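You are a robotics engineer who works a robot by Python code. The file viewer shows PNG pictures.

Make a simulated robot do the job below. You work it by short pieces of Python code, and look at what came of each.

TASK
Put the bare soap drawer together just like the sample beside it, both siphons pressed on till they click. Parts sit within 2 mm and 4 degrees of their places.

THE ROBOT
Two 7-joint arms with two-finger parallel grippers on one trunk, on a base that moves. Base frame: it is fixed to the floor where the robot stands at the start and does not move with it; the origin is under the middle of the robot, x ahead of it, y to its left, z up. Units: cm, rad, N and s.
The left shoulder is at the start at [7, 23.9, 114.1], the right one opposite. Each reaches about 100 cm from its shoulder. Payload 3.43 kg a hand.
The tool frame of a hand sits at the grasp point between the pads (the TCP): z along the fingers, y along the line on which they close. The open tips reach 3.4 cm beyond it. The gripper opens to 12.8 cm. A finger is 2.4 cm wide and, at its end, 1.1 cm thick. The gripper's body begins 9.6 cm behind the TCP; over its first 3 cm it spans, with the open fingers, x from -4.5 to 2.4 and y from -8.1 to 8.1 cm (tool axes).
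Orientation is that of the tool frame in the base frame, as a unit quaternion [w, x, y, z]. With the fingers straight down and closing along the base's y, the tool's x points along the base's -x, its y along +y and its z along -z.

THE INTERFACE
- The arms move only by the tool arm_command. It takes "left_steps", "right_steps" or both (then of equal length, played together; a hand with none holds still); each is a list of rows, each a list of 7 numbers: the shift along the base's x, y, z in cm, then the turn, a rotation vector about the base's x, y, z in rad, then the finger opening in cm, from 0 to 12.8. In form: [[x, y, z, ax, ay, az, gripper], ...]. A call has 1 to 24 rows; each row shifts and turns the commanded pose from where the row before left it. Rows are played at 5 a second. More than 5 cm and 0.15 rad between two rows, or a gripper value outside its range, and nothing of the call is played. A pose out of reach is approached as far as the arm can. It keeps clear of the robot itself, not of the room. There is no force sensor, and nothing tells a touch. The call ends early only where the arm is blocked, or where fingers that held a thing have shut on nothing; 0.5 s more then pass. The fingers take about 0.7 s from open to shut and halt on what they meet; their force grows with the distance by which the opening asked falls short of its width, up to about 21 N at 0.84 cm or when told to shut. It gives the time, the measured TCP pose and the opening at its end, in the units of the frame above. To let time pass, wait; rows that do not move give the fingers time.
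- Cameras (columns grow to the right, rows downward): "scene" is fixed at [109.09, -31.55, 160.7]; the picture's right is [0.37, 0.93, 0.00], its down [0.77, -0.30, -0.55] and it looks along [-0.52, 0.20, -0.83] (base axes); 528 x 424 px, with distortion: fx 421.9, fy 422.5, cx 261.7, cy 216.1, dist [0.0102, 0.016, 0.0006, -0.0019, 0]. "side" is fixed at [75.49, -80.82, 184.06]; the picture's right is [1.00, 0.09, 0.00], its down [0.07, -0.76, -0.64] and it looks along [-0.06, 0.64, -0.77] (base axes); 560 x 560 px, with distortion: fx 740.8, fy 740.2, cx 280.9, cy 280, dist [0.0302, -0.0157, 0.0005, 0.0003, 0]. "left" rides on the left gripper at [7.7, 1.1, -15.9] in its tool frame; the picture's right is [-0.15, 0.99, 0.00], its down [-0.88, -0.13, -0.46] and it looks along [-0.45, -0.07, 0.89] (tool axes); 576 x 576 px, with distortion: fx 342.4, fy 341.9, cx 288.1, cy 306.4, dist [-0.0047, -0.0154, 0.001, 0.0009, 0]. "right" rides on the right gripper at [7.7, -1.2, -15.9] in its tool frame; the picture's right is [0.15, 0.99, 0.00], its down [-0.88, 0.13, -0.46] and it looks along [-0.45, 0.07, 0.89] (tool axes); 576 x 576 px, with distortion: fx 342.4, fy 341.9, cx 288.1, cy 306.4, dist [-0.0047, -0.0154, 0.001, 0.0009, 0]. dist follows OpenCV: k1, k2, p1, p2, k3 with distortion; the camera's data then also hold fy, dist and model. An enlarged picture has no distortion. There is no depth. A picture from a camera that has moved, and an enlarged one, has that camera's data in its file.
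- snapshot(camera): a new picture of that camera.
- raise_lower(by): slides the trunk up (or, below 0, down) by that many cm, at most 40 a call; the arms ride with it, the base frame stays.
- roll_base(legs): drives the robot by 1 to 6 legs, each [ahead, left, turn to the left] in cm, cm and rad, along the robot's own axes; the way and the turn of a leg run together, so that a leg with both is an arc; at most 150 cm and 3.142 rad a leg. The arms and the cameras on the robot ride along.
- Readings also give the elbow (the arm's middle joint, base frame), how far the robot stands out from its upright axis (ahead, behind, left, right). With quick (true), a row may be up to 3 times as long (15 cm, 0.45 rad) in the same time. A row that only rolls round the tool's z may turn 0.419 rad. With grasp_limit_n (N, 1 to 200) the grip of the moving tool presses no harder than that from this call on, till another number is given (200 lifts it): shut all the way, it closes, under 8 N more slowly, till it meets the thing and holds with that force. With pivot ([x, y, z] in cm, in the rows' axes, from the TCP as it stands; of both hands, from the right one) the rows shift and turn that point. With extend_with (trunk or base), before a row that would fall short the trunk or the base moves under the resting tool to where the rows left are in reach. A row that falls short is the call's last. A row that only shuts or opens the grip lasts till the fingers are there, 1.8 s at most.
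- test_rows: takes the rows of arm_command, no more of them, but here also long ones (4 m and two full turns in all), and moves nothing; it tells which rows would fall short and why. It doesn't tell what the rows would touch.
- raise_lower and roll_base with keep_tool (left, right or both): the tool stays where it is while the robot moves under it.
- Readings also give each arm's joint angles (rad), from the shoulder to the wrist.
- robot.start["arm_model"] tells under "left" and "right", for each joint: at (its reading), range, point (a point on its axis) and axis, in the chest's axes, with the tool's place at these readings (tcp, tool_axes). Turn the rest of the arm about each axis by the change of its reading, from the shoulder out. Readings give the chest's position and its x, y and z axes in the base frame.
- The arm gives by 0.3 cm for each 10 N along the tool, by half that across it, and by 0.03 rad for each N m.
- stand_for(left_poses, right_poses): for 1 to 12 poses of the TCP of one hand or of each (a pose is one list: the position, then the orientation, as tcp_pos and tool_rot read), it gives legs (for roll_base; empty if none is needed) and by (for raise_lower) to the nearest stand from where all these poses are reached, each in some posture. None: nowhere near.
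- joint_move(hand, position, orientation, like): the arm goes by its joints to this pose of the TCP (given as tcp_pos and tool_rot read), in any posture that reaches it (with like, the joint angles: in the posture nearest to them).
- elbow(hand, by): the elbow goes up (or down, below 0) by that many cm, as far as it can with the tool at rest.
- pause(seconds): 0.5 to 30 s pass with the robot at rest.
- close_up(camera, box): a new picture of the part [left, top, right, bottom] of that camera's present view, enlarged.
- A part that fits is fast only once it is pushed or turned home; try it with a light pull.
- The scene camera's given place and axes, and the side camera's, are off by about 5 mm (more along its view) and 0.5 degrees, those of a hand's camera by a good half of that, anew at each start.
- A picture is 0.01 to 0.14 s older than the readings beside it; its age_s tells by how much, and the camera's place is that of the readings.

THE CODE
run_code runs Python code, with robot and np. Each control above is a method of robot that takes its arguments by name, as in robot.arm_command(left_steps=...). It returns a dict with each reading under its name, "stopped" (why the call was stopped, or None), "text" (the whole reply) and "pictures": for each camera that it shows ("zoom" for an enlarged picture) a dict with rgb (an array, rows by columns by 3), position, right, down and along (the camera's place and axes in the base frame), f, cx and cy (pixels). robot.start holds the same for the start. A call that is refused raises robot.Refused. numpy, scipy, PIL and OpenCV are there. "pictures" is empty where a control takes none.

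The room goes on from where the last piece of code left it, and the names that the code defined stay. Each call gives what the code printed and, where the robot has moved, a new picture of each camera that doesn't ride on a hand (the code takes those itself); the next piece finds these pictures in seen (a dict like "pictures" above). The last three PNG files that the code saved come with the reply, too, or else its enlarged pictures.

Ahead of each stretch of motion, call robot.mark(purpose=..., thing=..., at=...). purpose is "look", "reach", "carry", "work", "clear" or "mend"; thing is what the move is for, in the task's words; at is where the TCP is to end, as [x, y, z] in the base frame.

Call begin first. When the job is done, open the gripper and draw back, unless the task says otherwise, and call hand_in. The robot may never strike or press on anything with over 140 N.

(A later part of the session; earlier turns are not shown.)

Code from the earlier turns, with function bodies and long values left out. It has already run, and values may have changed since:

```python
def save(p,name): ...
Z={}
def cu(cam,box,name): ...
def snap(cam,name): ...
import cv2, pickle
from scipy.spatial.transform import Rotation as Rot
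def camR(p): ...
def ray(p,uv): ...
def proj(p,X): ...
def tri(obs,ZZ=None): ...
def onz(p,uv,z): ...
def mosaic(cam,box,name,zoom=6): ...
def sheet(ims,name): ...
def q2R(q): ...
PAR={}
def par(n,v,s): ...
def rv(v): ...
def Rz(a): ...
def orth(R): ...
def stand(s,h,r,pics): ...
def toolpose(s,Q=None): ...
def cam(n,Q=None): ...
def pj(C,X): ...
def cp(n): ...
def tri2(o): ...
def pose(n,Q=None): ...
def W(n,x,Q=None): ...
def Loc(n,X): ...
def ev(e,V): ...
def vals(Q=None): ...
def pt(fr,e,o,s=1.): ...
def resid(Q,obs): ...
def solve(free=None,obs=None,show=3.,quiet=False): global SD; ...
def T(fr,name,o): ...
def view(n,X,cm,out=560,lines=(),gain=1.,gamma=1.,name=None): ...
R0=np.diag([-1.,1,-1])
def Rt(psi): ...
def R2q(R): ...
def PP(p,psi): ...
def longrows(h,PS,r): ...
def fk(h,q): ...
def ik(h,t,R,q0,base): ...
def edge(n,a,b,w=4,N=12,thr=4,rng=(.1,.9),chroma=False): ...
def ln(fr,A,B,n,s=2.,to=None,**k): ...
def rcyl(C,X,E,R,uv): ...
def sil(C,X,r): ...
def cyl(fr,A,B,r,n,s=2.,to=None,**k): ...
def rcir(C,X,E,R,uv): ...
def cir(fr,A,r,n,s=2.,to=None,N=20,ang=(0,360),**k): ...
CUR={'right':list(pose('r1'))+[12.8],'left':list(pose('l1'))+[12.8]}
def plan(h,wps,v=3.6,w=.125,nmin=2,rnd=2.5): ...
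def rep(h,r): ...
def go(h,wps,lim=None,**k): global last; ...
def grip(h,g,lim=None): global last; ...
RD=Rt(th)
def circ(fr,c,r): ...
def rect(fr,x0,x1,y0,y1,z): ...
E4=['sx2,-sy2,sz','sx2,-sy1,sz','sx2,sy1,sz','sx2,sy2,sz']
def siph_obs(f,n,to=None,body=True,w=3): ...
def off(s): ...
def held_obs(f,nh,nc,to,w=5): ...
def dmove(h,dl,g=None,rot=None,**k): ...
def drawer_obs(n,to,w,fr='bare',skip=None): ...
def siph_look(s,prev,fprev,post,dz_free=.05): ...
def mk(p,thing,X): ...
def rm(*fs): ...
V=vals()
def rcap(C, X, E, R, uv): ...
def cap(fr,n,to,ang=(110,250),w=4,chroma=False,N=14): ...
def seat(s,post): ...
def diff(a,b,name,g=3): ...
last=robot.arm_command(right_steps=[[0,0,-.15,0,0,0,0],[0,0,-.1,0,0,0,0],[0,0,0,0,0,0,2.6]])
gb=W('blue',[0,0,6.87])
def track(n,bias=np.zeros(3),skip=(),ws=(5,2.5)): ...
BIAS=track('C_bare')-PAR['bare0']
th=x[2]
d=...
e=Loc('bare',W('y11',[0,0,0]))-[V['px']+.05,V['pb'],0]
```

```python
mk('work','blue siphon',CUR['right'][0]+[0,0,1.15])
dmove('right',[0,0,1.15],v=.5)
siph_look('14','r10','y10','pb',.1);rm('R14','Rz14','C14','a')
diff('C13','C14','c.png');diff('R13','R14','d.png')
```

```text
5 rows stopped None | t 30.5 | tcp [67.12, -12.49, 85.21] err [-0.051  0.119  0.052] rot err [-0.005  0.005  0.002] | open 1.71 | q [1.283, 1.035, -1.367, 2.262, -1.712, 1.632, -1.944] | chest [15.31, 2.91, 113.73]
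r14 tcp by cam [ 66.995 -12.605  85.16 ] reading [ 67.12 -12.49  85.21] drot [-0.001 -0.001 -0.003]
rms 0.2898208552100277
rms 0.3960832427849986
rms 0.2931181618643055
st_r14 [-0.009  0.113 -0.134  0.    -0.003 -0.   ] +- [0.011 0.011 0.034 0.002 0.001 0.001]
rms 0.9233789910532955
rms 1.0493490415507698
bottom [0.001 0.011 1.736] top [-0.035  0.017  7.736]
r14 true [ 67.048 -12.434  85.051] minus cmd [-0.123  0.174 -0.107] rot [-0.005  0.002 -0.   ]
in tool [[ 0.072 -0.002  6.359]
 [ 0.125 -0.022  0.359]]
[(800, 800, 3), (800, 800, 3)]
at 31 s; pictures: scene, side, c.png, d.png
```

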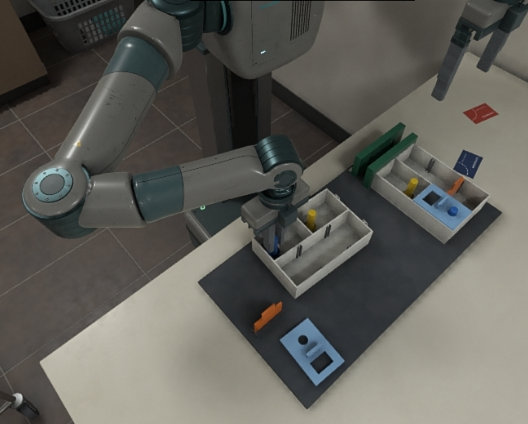

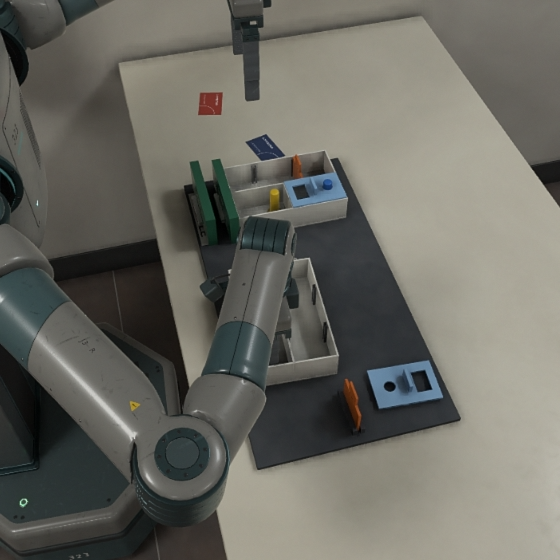

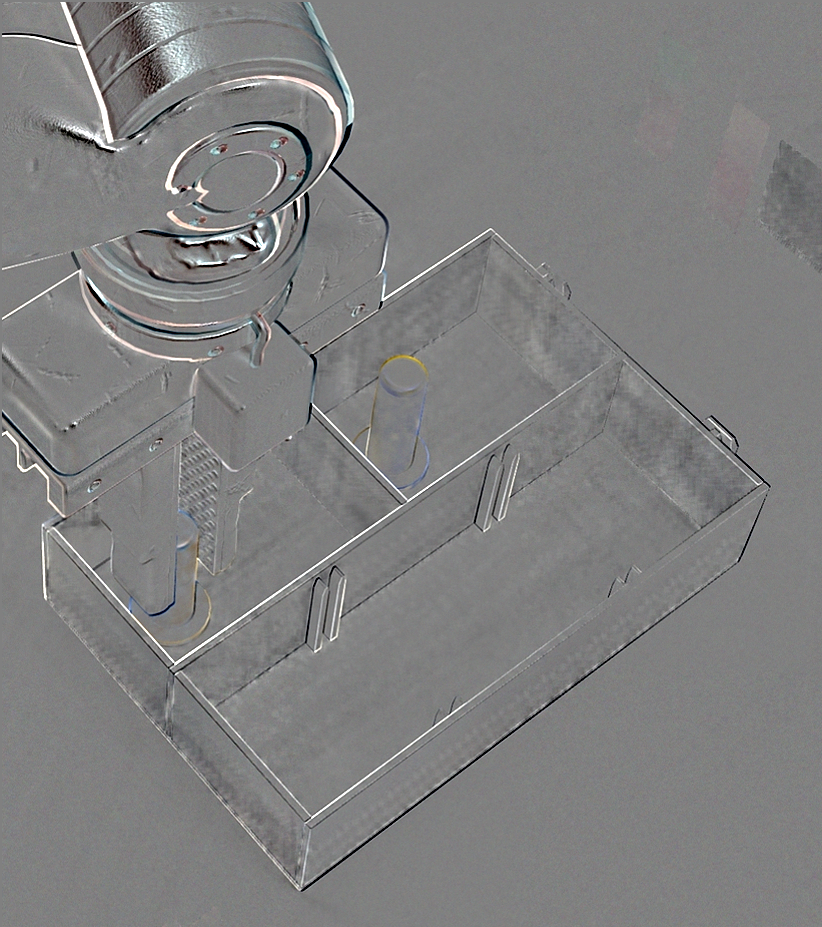

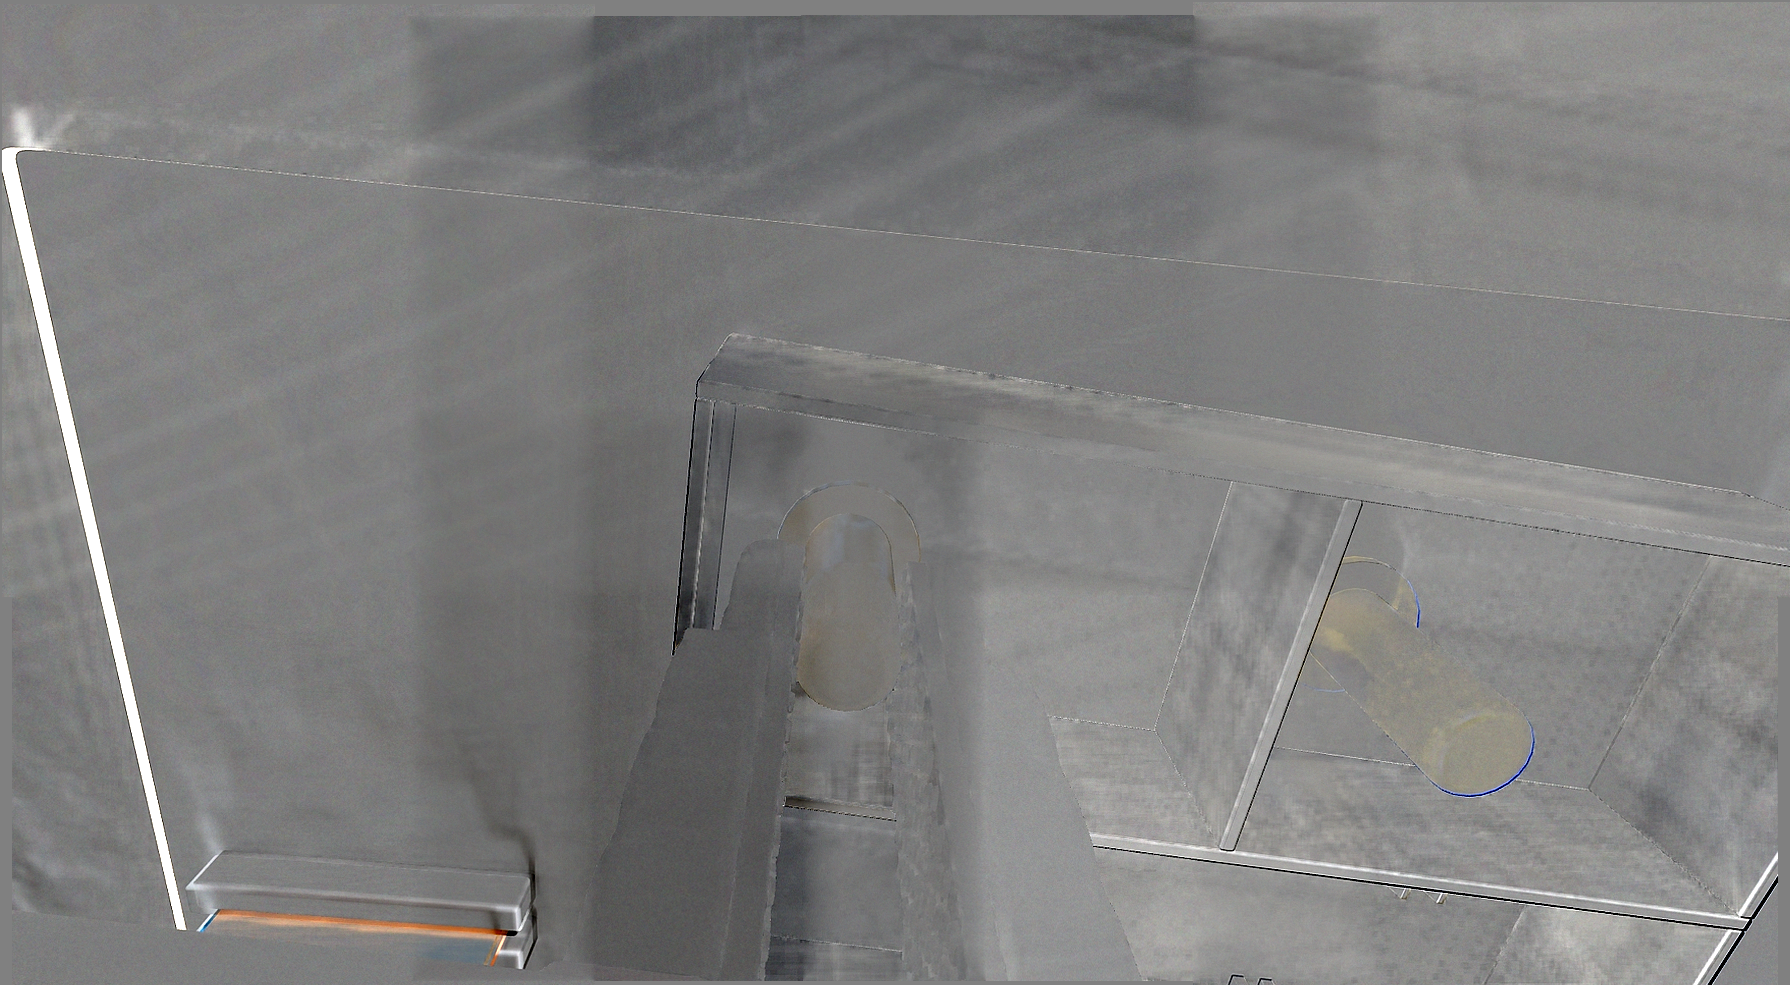

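```python
def relfit(s,post):
    par('d6',list(W('bare',[0,0,0]))+[th,0,0],[1,1,1,.05,.05,.05])
    for w in(6,3,2.5):
        ob=[];drawer_obs('R'+s,ob,w,fr='d6',skip=[7,4] if post=='pb' else [8])
        if post=='pb':
            ln('d6','-dw,-dl,dh','-3,-dl,dh','R'+s,to=ob,w=w,s=1.5);ln('d6','.15,-4,dh','.15,6,dh','R'+s,to=ob,w=w,s=1.5);ln('d6','-dw+.4,-.15,dh','-.3,-.15,dh','R'+s,to=ob,w=w,s=1.5)
        solve(['d6'],ob,quiet=True,show=99)
    print(s,'seat in tool',Loc('r'+s,W('d6',[V['px'],V[post],1.2])))
for s in('12','13','14'):relfit(s,'pb')
for s in('6','7','8'):relfit(s,'pf')
def shift(a,b,X,h=18):
    c=np.round(pj(cam(a),X)).astype(int);A=cv2.cvtColor(Z[a]['rgb'],cv2.COLOR_RGB2GRAY);B=cv2.cvtColor(Z[b]['rgb'],cv2.COLOR_RGB2GRAY)
    p,_,_=cv2.calcOpticalFlowPyrLK(A,B,np.float32([[c]]),None,winSize=(2*h+1,2*h+1),maxLevel=1);return p[0,0]-c
for X in([-7.5,-11,5.4],[7.5,-11,5.4],[7.5,11,5.4],[-7.5,11,5.4],[0,-11,5.4]):print(X,shift('C13','C14',W('bare',X)),shift('C7','C8',W('bare',X)))
```

```text
rms 0.30985583697653357
rms 0.30957055701680664
rms 0.2555989087029067
12 seat in tool [0.073 0.001 6.819]
rms 0.516417691301302
rms 0.2734489316089574
rms 0.27316106626370623
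13 seat in tool [ 0.111 -0.016  6.718]
rms 0.33549085994817557
rms 0.3280416531877335
rms 0.2717672280204646
14 seat in tool [ 0.11  -0.022  6.724]
rms 0.2667016508397848
rms 0.24444417133813406
rms 0.2443189413771714
6 seat in tool [-0.131 -0.022  6.97 ]
rms 0.27877275071615554
rms 0.25717898442204284
rms 0.18947287054570008
7 seat in tool [-0.072  0.001  6.848]
rms 0.2700672883060514
rms 0.30403044228475845
rms 0.30363891007339283
8 seat in tool [-0.073  0.004  6.849]
[-7.5, -11, 5.4] [-0.459 -1.867] [ 0.412 -1.111]
[7.5, -11, 5.4] [-0.449 -0.89 ] [ 0.733 -0.485]
[7.5, 11, 5.4] [-0.454  0.669] [ 0.461 -1.374]
[-7.5, 11, 5.4] [-0.24  -0.579] [2.116 0.422]
[0, -11, 5.4] [-0.536 -1.654] [ 0.586 -0.996]
at 31 s; pictures: none, as the robot has not moved
```

```python
a=T(None,'tab far',{'S_parts':(633,162),'C_parts':(494,275)});b=T(None,'tab near',{'S_parts':(669,263),'C_parts':(421,338)})
print(PAR['divid'],W('divid',[0,0,PAR['vh'][0]]),(a+b)/2)
gd=np.r_[((a+b)/2+W('divid',[0,0,PAR['vh'][0]]))[:2]/2,83.95-1.75+3.4];RV=Rt(PAR['divid'][3])
mk('clear','blue siphon',CUR['right'][0]+[0,0,-.3])
last=robot.arm_command(right_steps=[[0,0,-.18,0,0,0,0],[0,0,-.12,0,0,0,0],[0,0,0,0,0,0,2.6]]);CUR['right'][0]=CUR['right'][0]+[0,0,-.3];CUR['right'][2]=2.6;rep('right',last)
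d=np.array([-.1,0.04,.05]);c=CUR['right'][0]
mk('reach','orange divider',gd)
go('right',[(np.r_[c[:2],91.5],RD,2.6),(gd-d+[0,0,2.9],RV,2.6)],rnd=2.3,w=.14)
snap('right','r15');mosaic('right',[90,40,500,390],'R15',zoom=3.2);stand('r15','right',last,['R15']);mosaic('scene',[230,180,382,400],'C15');mosaic('side',[215,245,465,475],'S15');rm('r15')
```

```text
tab far [ 80.497 -18.062  84.003] [0.009 0.009]
tab near [ 81.525 -20.989  83.898] [0.022 0.022]
[ 81.114 -19.497  76.974  -1.231   0.022  -0.001] [ 81.012 -19.53   81.871] [ 81.011 -19.525  83.951]
stopped None | t 32.1 | tcp [67.18, -12.67, 84.94] err [ 0.009 -0.061  0.082] rot err [-0.     0.002 -0.   ] | open 2.56 | q [1.276, 1.038, -1.367, 2.258, -1.717, 1.625, -1.951] | chest [15.29, 2.91, 113.74]
15 rows stopped None | t 35.6 | tcp [81.13, -19.75, 88.62] err [ 0.018 -0.182  0.17 ] rot err [-0.001 -0.002  0.002] | open 2.56 | q [1.326, 1.059, -1.279, 1.826, -1.672, 1.674, -0.897] | chest [15.45, 2.94, 113.82]
r15 (576, 576, 3) {'position': array([ 77.27, -12.75, 104.41]), 'right': array([ 0.882,  0.471, -0.001]), 'down': array([ 0.42 , -0.784,  0.457]), 'along': array([ 0.214, -0.404, -0.89 ]), 'f': 342.4, 'cx': 288.1, 'cy': 306.4, 'fy': 341.9, 'dist': array([-0.005, -0.015,  0.001,  0.001,  0.   ]), 'model': 'radial', 'age_s': 0.035}
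r15 tcp by cam [ 80.925 -19.64   88.517] reading [ 81.13 -19.75  88.62] drot [-0.     0.002 -0.   ]
at 36 s; pictures: scene, side, R15.png, C15.png, S15.png
```

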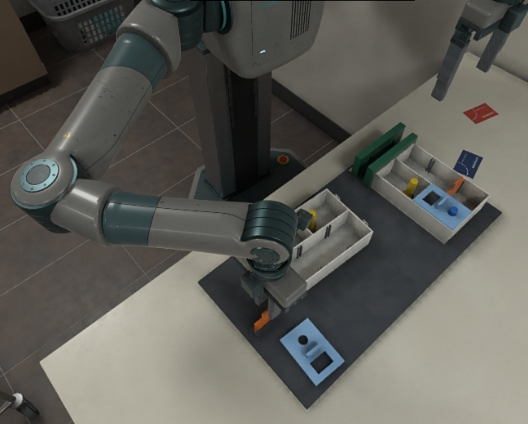

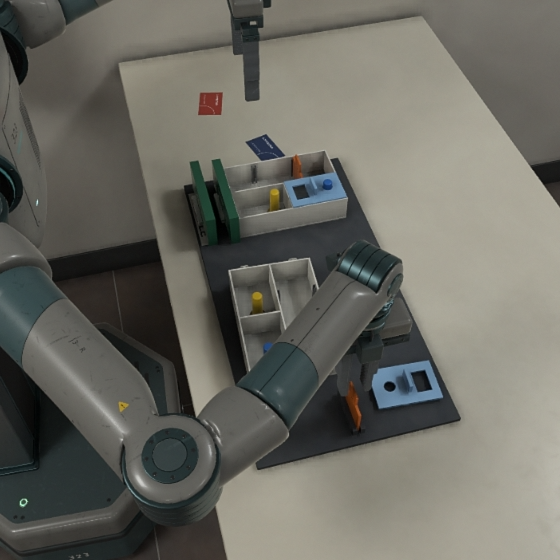

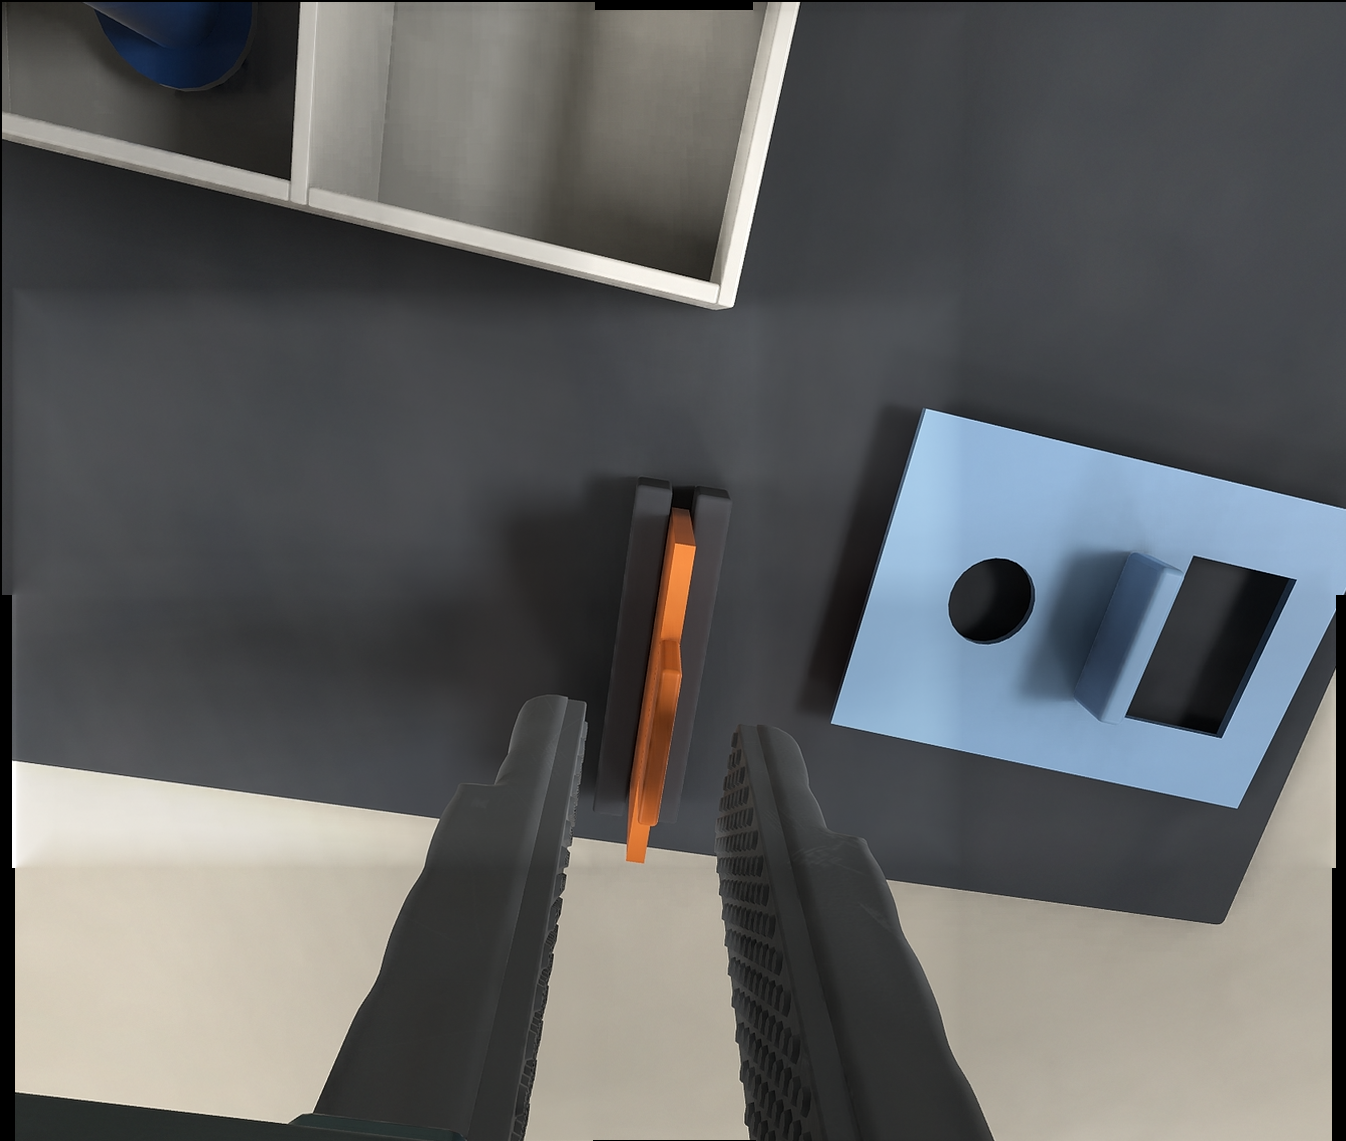

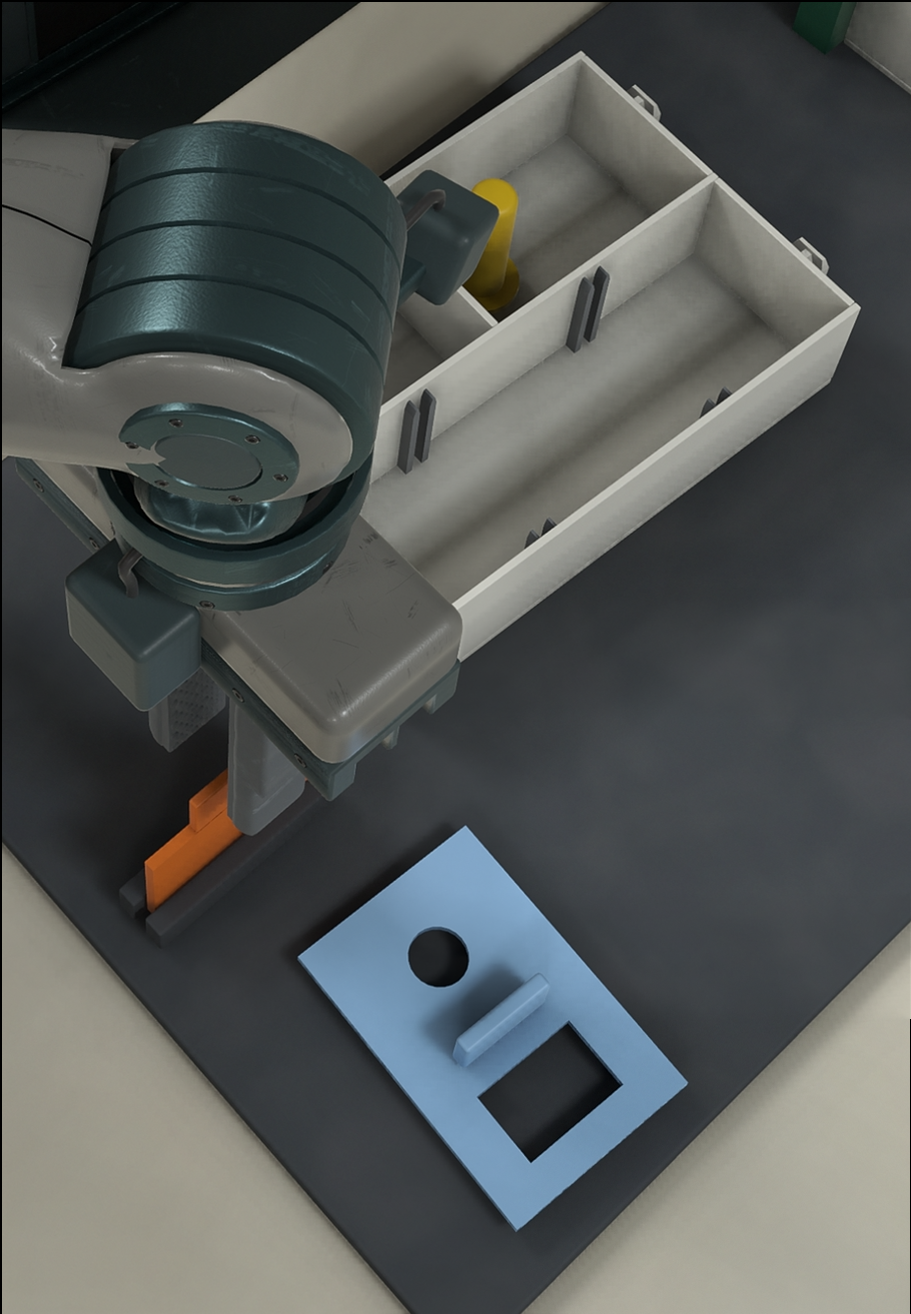

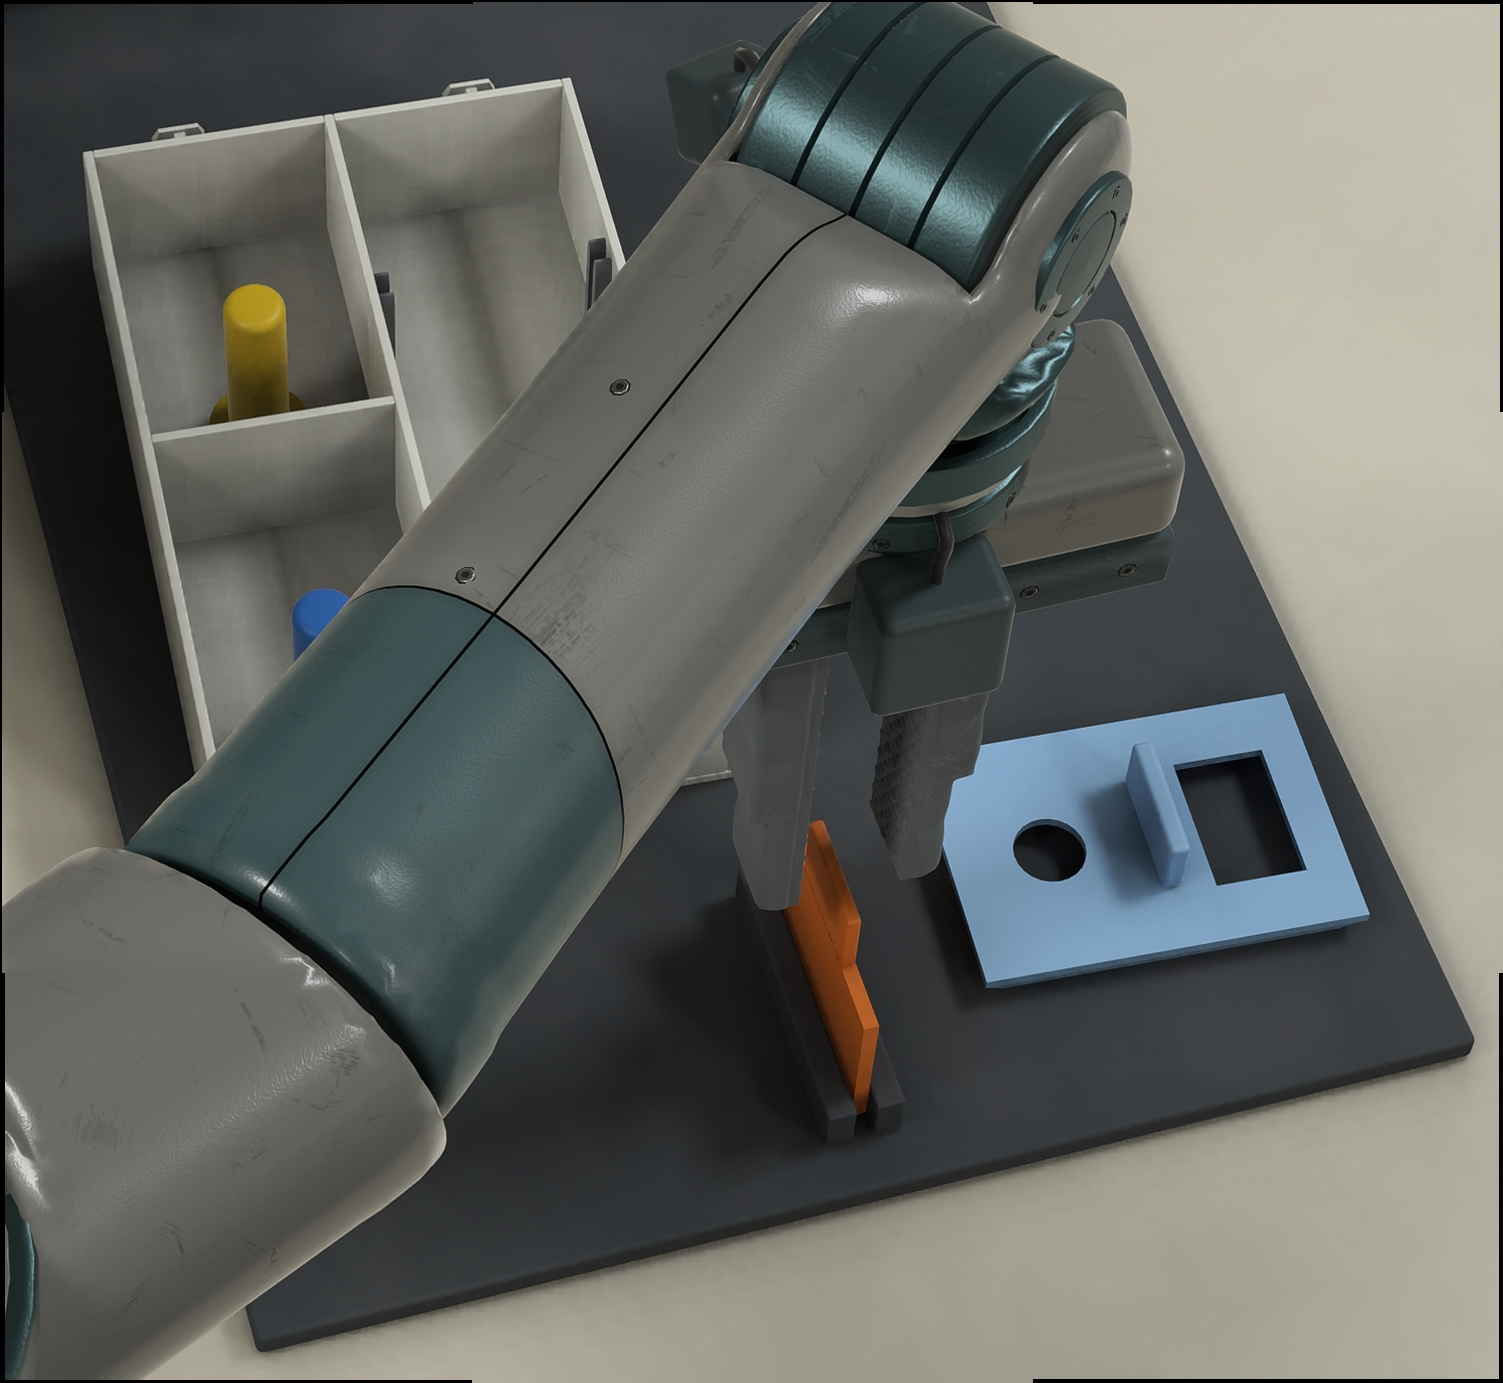

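```python
n='R15'
for e,uv in {'-cw,-cl,ch':(926,408),'cw,-cl,ch':(833,723),'cw,cl,ch':(1238,808),'0,chy,ch':(991.5,601)}.items(): pt('cover',e,{n:uv})
for e,uv in {'-vw,-vt,vh':(674,543),'-vw,vt,vh':(696,546),'vw,-vt,vh':(626,861),'vw,vt,vh':(644,863)}.items(): pt('divid',e,{n:uv})
pt('r15',E4[2],{'C15':(237,696),'S15':(1029,592)},1.2);pt('r15',E4[3],{'C15':(301,761),'S15':(1127,570)},1.2);pt('r15',E4[0],{'C15':(38,484)},1.2)
solve(['st_r15','divid'],quiet=True,show=99)
ln('divid','vw,-vt,1.5','vw,-vt,vh','S_parts',w=4,s=1.5);ln('divid','vw,vt,1.5','vw,vt,vh','S_parts',w=4,s=1.5);ln('divid','-vw,-vt,1.5','-vw,-vt,vh','S_parts',w=4,s=1.5)
solve([k for k in PAR if k not in('bare','tmp','yy','d6','sy','sb','SH','er') and not (k[0]=='y' and k[1].isdigit()) and not (k.startswith('st_r') and 5<=int(k[4:])<=14)],quiet=True,show=2.4)
for k in['cam_right','zmat','bare0','divid','vw','vt','vh','cover','ch','st_r15']:print(k,PAR[k],SD[k])
V=vals();BIAS=track('C_bare')-PAR['bare0'];BIAS2=track('C_bare',skip=[0,1,2,6])-PAR['bare0'];PAR['bare']=track('C15',BIAS2,skip=[0,1,2,6]);th=PAR['bare'][2];print(PAR['bare'])
d=off('r15');print(Loc('r15',W('divid',[[0,0,0],[0,0,7],[3.48,0,4.9],[-3.48,0,4.9]])))
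def onp(n,uv,fr,ax,val):
    o,dd=ray(cp(n),uv);o=Loc(fr,o);dd=dd@pose(fr)[1];return o+dd*(val-o[ax])/dd[ax]
for n,L in(('R4',[(438,694),(448,695),(466,697),(476,698)]),('R3',[(1001,786),(1016,787),(1036,791),(1050,792)]),('R2',[(839,867),(852,869),(868,871),(880,873)])):
    print(n,[onp(n,uv,'bare0',2,.4) for uv in L])
L=[rect('bare0',.2,7.15,-4.2,-3.8,5.0)]
sheet([view('R1_bare',W('bare0',[3.7,-4,4]),9,600,L),view('R4',W('bare0',[3.7,-4,4]),9,600,L),view('C_bare',W('bare0',[3.7,-4,4]),9,600,L)],'a.png')
```

```text
rms 0.5009827799463794
rms 0.4952971443487187
cam_right [ 0.032  0.114  0.679 -0.007  0.002  0.     0.001] [0.012 0.036 0.065 0.001 0.001 0.001 0.001]
zmat [76.969] [0.075]
bare0 [68.365 -3.82   0.282] [0.034 0.032 0.001]
divid [ 81.029 -19.545  76.978  -1.229  -0.     -0.   ] [0.046 0.039 0.135 0.002 0.006 0.002]
vw [3.478] [0.008]
vt [0.202] [0.005]
vh [4.913] [0.147]
cover [ 89.761 -13.884  -1.292] [0.046 0.04  0.002]
ch [0.879] [0.03]
st_r15 [-0.061  0.041 -0.106  0.     0.001 -0.001] [0.039 0.041 0.042 0.001 0.001 0.001]
rms 0.5650730526420706
rms 0.5640366446754672
rms 0.14727590646365576
rms 0.1471824948294603
rms 0.18410438560926007
rms 0.1778188989734827
[68.331 -3.855  0.283]
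r15 true [ 80.966 -19.653  88.463] minus cmd [-0.145 -0.086  0.013] rot [-0.001  0.     0.001]
[[ 0.091  0.102 11.484]
 [ 0.087  0.1    4.484]
 [-3.392  0.101  6.586]
 [ 3.568  0.101  6.582]]
R4 [array([ 6.7  , -4.538,  0.4  ]), array([ 6.691, -4.252,  0.4  ]), array([ 6.682, -3.736,  0.4  ]), array([ 6.674, -3.449,  0.4  ])]
R3 [array([ 6.709, -4.585,  0.4  ]), array([ 6.686, -4.258,  0.4  ]), array([ 6.72 , -3.794,  0.4  ]), array([ 6.7  , -3.487,  0.4  ])]
R2 [array([ 6.644, -4.564,  0.4  ]), array([ 6.654, -4.21 ,  0.4  ]), array([ 6.652, -3.778,  0.4  ]), array([ 6.666, -3.449,  0.4  ])]
[(600, 600, 3), (600, 600, 3), (600, 600, 3)]
at 36 s; pictures: a.png
```

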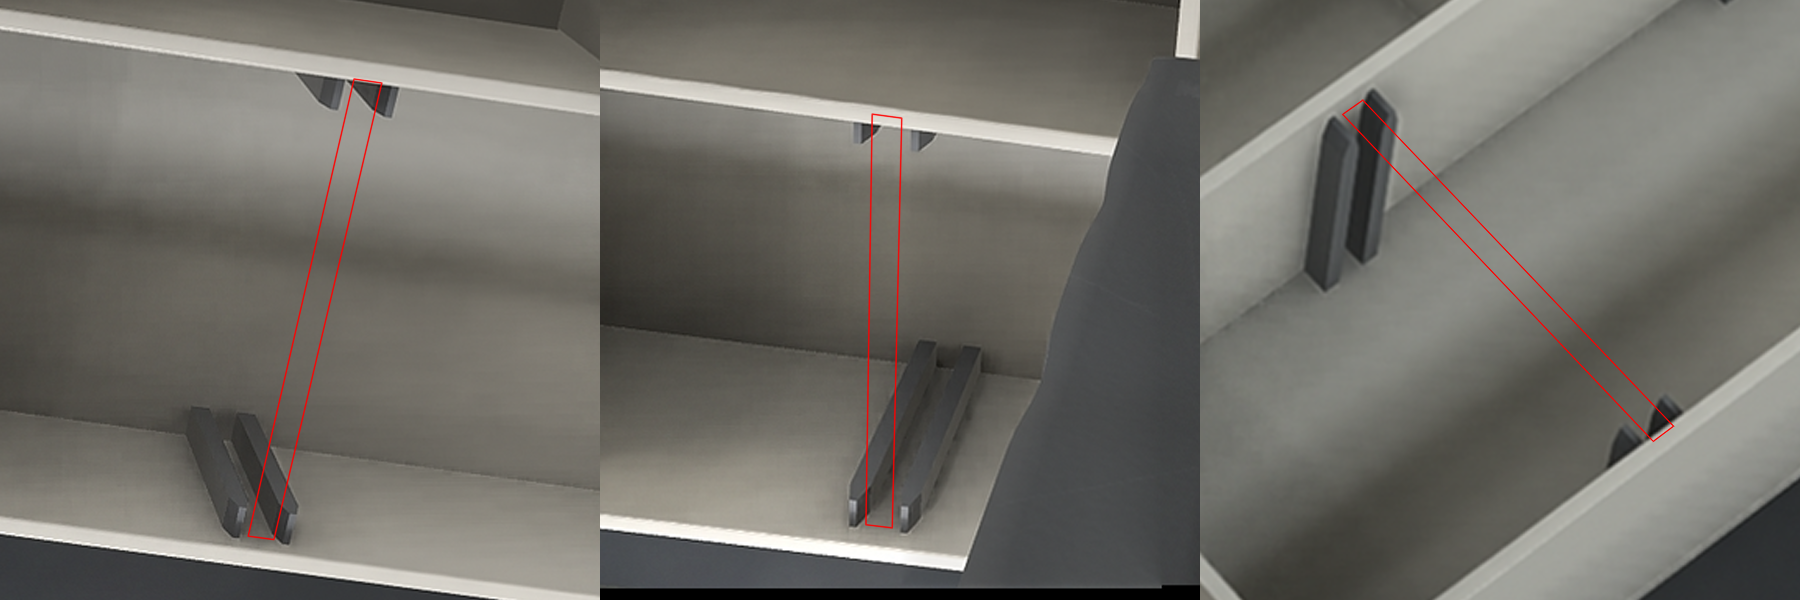

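```python
gd=W('divid',[0,0,7-1.75+3.4]);RV=Rt(PAR['divid'][3]);RD=Rt(th)
mk('reach','orange divider',gd)
go('right',[(gd-d*[1,.5,1],RV,1.8)],v=1.6)
mosaic('right',[200,170,400,390],'R16',zoom=3.2);stand('r16','right',last,['R16'])
grip('right',0)
mosaic('right',[200,170,400,390],'R16g',zoom=3.2);Z['R16g']['stand']='r16'
if .1<last['right_opening']<.7:
    tg=W('bare',[3.67,-4,5.4+.9+8.65]);d=np.array([-.07,.04,.08])
    mk('carry','orange divider',W('bare',[3.67,-4,.4+8.65]))
    c=CUR['right'][0];zt=77+5.4+2.2+8.65
    go('right',[(np.r_[c[:2],zt-.3],RV,0),(np.r_[(tg-d)[:2],zt],RD,0),(tg-d,RD,0)],rnd=2.5,v=3.2,w=.14)
    mosaic('right',[60,60,540,390],'R17',zoom=3.2);stand('r17','right',last,['R17']);mosaic('scene',[245,150,382,305],'C17')
    sheet([Z['R16']['rgb'],Z['R16g']['rgb']],'a.png')
```

```text
5 rows stopped None | t 36.9 | tcp [81.15, -19.62, 85.69] err [-0.026 -0.121  0.074] rot err [-0.002  0.001  0.004] | open 1.89 | q [1.299, 1.056, -1.318, 1.812, -1.698, 1.616, -0.906] | chest [15.44, 2.94, 113.87]
r16 tcp by cam [ 80.886 -19.456  85.828] reading [ 81.15 -19.62  85.69] drot [ 0.003  0.    -0.002]
stopped None | t 37.5 | tcp [81.17, -19.61, 85.67] err [-0.006 -0.111  0.054] rot err [-0.002  0.004  0.004] | open 0.32 | q [1.299, 1.056, -1.318, 1.81, -1.698, 1.616, -0.908] | chest [15.44, 2.95, 113.87]
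16 rows stopped None | t 41.2 | tcp [73.04, -6.76, 91.89] err [-0.002 -0.049  0.051] rot err [-0.004  0.001 -0.   ] | open 0.32 | q [1.401, 0.855, -1.299, 2.049, -1.607, 1.749, -1.976] | chest [15.42, 2.97, 114.04]
r17 tcp by cam [72.931 -6.593 91.886] reading [73.04 -6.76 91.89] drot [ 0.003  0.002 -0.002]
[(705, 641, 3), (705, 641, 3)]
at 41 s; pictures: scene, side, R17.png, C17.png, a.png
```

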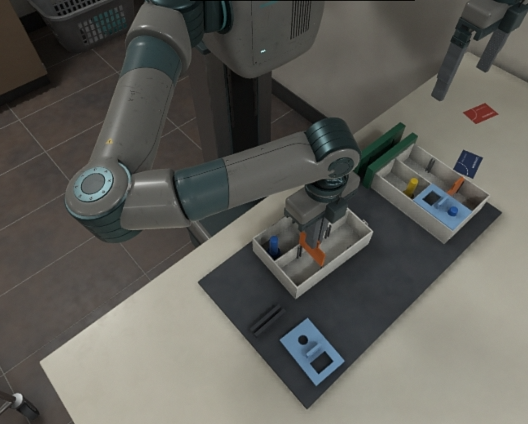

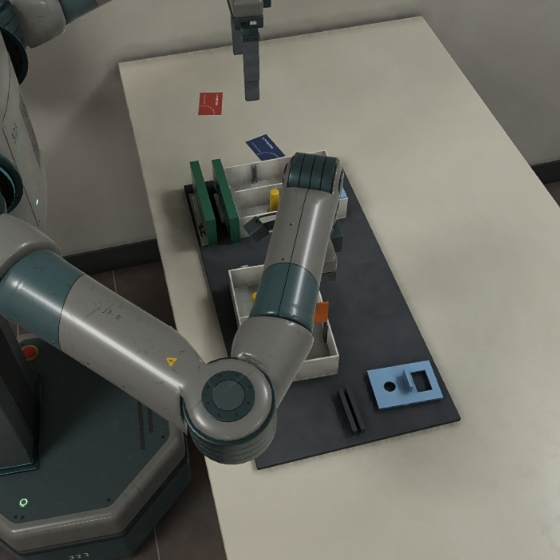

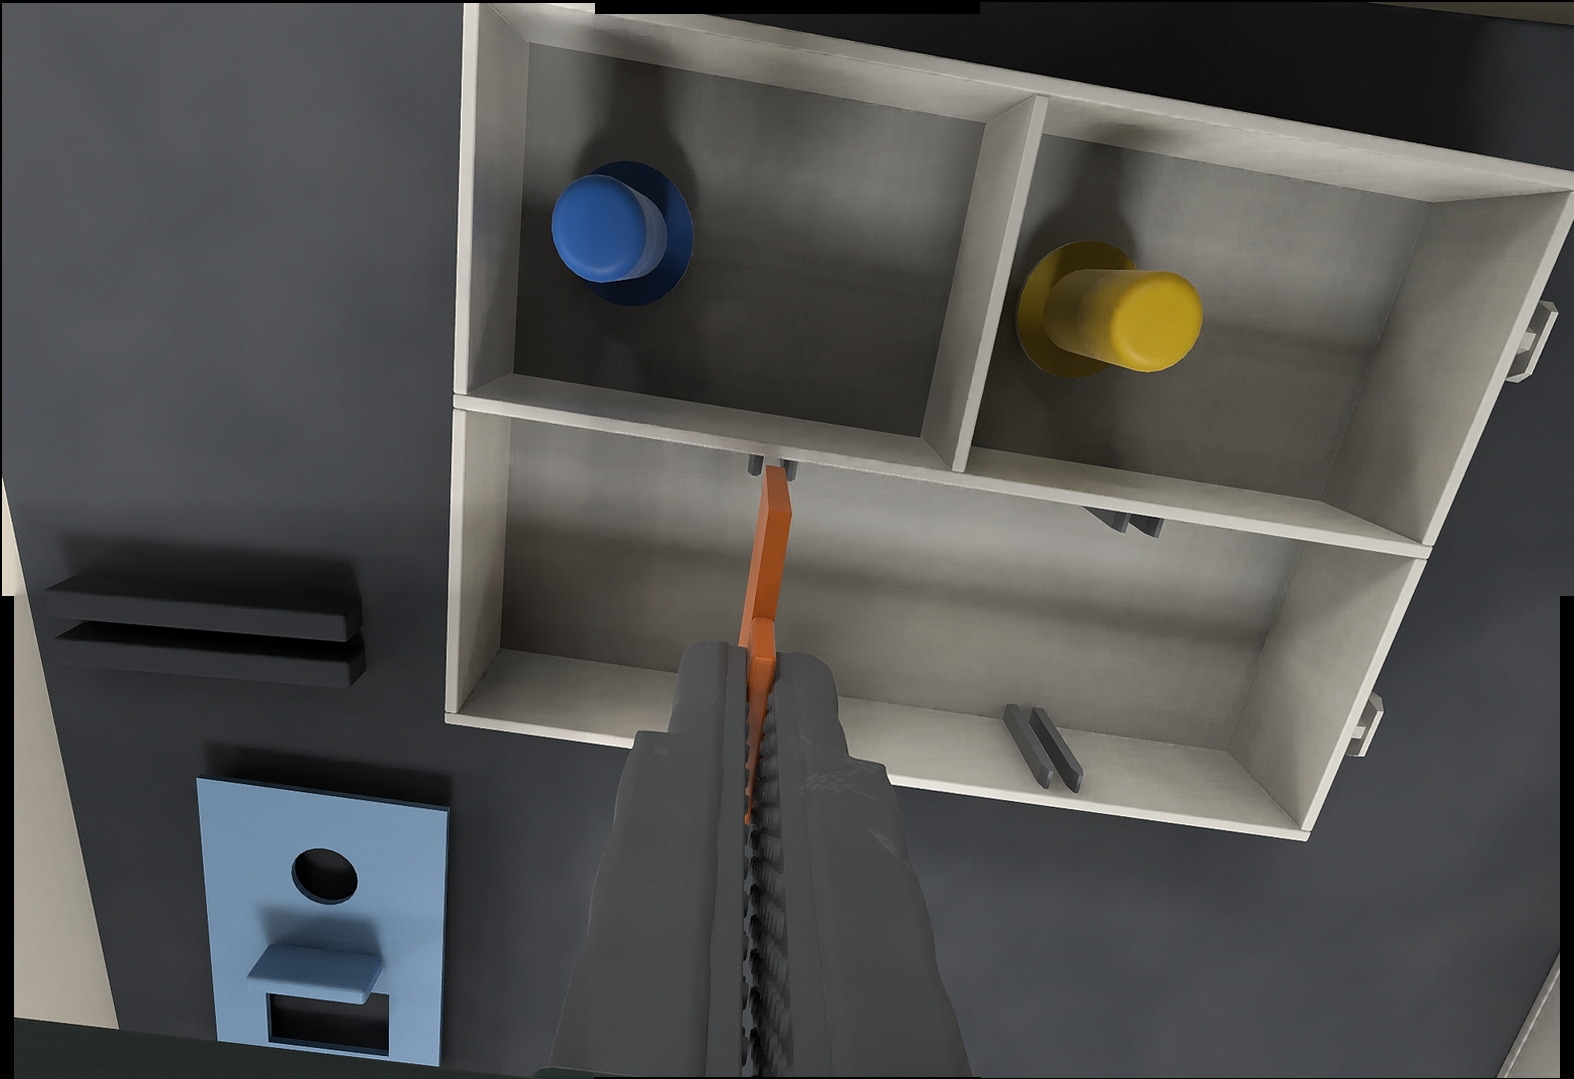

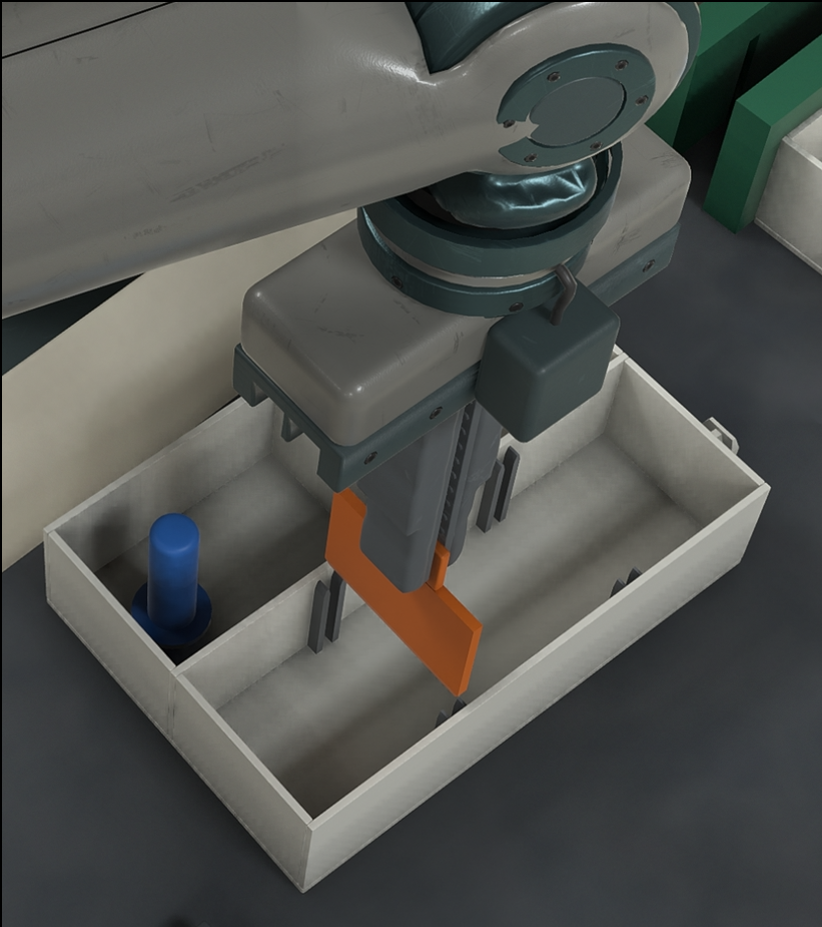

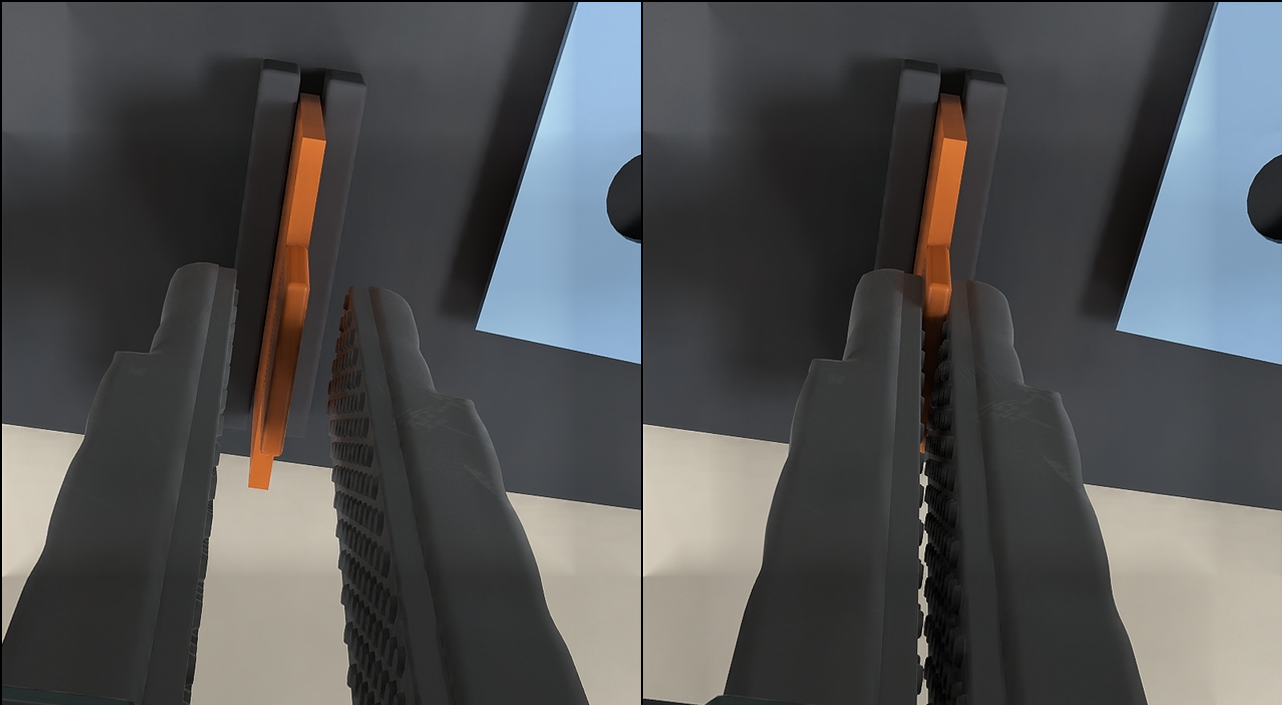

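```python
def drawer_obs2(n,to,w,fr='bare'):
    E=[('-6,-dl,dh','-.3,-dl,dh'),('.3,-dl,dh','dw-.3,-dl,dh'),('dw,-dl,dh','dw,-7.2,dh'),('dw,1,dh','dw,dl,dh'),('-3,dl,dh','3,dl,dh'),('.15,-1,dh','.15,3,dh'),('.15,-9.5,dh','.15,-5.5,dh'),('-6,.15,dh','-.3,.15,dh'),('-dw,0,dh','-dw,8,dh')]
    for a,b in E: ln(fr,a,b,n,to=to,w=w,s=1.5)
def div_obs(f,s,to,w,zlo=0):
    h,c,sd='Rz'+s,'C'+s,'S'+s
    ln(f,'-vw,-vt,vh','-vw,vt,vh',h,to=to,w=2*w,N=4,rng=(.25,.75),s=1.5)
    if zlo==0:ln(f,'-vw,-vt,0','-vw,vt,0',h,to=to,w=2*w,N=4,rng=(.25,.75),s=1.5)
    ln(f,'-vw,vt,vh','-1.8,vt,vh',h,to=to,w=2*w,N=6);ln(f,'-vw,vt,%g'%zlo,'-vw,vt,vh',h,to=to,w=2*w,N=6)
    if zlo==0:
        ln(f,'-2.5,-vt,0','1,-vt,0',h,to=to,w=2*w,N=6)
        ln(f,'-vw,-vt,0','vw,-vt,0',c,to=to,w=w,s=1)
    ln(f,'-vw,-vt,%g'%zlo,'-vw,-vt,vh',c,to=to,w=w,s=1,N=8);ln(f,'vw,vt,%g'%zlo,'vw,vt,vh',c,to=to,w=w,s=1,N=8);ln(f,'1.8,vt,vh','vw,vt,vh',c,to=to,w=w,s=1,N=6)
    ln(f,'vw,-vt,%g'%zlo,'vw,-vt,vh',sd,to=to,w=w,s=1,N=8);ln(f,'1.8,vt,vh','vw,vt,vh',sd,to=to,w=w,s=1,N=6)
    if zlo==0:ln(f,'1.8,-vt,0','vw,-vt,0',sd,to=to,w=w,s=1,N=6)
def setpose(f,t,R,sg):
    yaw=np.arctan2(R[1,0],R[0,0]);r=Rot.from_matrix(Rz(-yaw)@R).as_rotvec();par(f,list(t)+[yaw,r[0],r[1]],sg)
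INH=(np.array([0,0,8.7]),R0.copy())
def div_look(s,free=(),zlo=0):
    global INH,V
    mosaic('right',[60,40,560,390],'R'+s,zoom=3.2);mosaic('right',[250,180,346,276],'Rz'+s);mosaic('scene',[245,150,382,305],'C'+s);mosaic('side',[270,275,363,390],'S'+s)
    stand('r'+s,'right',last,['R'+s,'Rz'+s]);rm('R'+s,'Rz'+s,'C'+s,'S'+s)
    x=track('C'+s,BIAS3,skip=[7,8]);print('drawer moved',x-PAR['bare']);PAR['bare']=x
    for w in(9,4,2.5):
        ob=[];drawer_obs2('R'+s,ob,w);solve(['st_r'+s],ob,quiet=True,show=1.5 if w<3 else 99)
    t,R=pose('r'+s);f='v'+s;setpose(f,t+R@INH[0],R@INH[1],[.5,.5,.5,.03,.03,.03])
    for w in(6,3,2):
        ob=[];div_obs(f,s,ob,w,zlo);solve([f]+list(free),ob,quiet=w>2,show=1.5 if w==2 else 99)
    V=vals();INH=(Loc('r'+s,pose(f)[0]),R.T@pose(f)[1]);off('r'+s)
    print('in tool',INH[0]);print(Loc('bare',W(f,[[-V['vw'],0,0],[V['vw'],0,0],[-V['vw'],0,V['vh']],[V['vw'],0,V['vh']]])))
    L=[(rect(f,-V['vw'],V['vw'],-.2,.2,z),(0,255,255)) for z in(0,V['vh'])]+[(rect('bare',.15,V['dw']-.3,-10.7,10.7,V['dh']),(0,255,0))]
    sheet([view('Rz'+s,W(f,[-3,0,1]),5,600,L),view('C'+s,W(f,[0,0,1]),10,600,L),view('S'+s,W(f,[2,0,1]),8,600,L)],'a.png')
BIAS3=track('C_bare',skip=[7,8])-PAR['bare0']
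div_look('17',['vh','vw'])
```

```text
rms 0.4781941547225856
rms 0.47718264396033105
r17 tcp by cam [72.931 -6.593 91.886] reading [73.04 -6.76 91.89] drot [ 0.003  0.002 -0.002]
rms 0.4037352839950375
rms 0.4038507007573829
drawer moved [ 0.003  0.002 -0.   ]
rms 0.17158782936050745
rms 0.1703619486712345
rms 0.1702127055525909
rms 1.009547752305287
rms 0.5428767358254972
rms 0.5004049285204004
v17 [72.955 -6.696 83.276  0.281 -0.001 -0.002] +- [0.008 0.01  0.026 0.002 0.003 0.002]
vh [4.812] +- [0.031]
vw [3.467] +- [0.005]
r17 true [73.022 -6.654 91.837] minus cmd [-0.02   0.057 -0.002] rot [-0.002  0.003 -0.001]
in tool [ 0.046 -0.008  8.561]
[[ 0.177 -4.011  6.3  ]
 [ 7.111 -4.025  6.313]
 [ 0.169 -4.007 11.112]
 [ 7.103 -4.022 11.125]]
[(600, 600, 3), (600, 600, 3), (600, 600, 3)]
at 41 s; pictures: a.png
```

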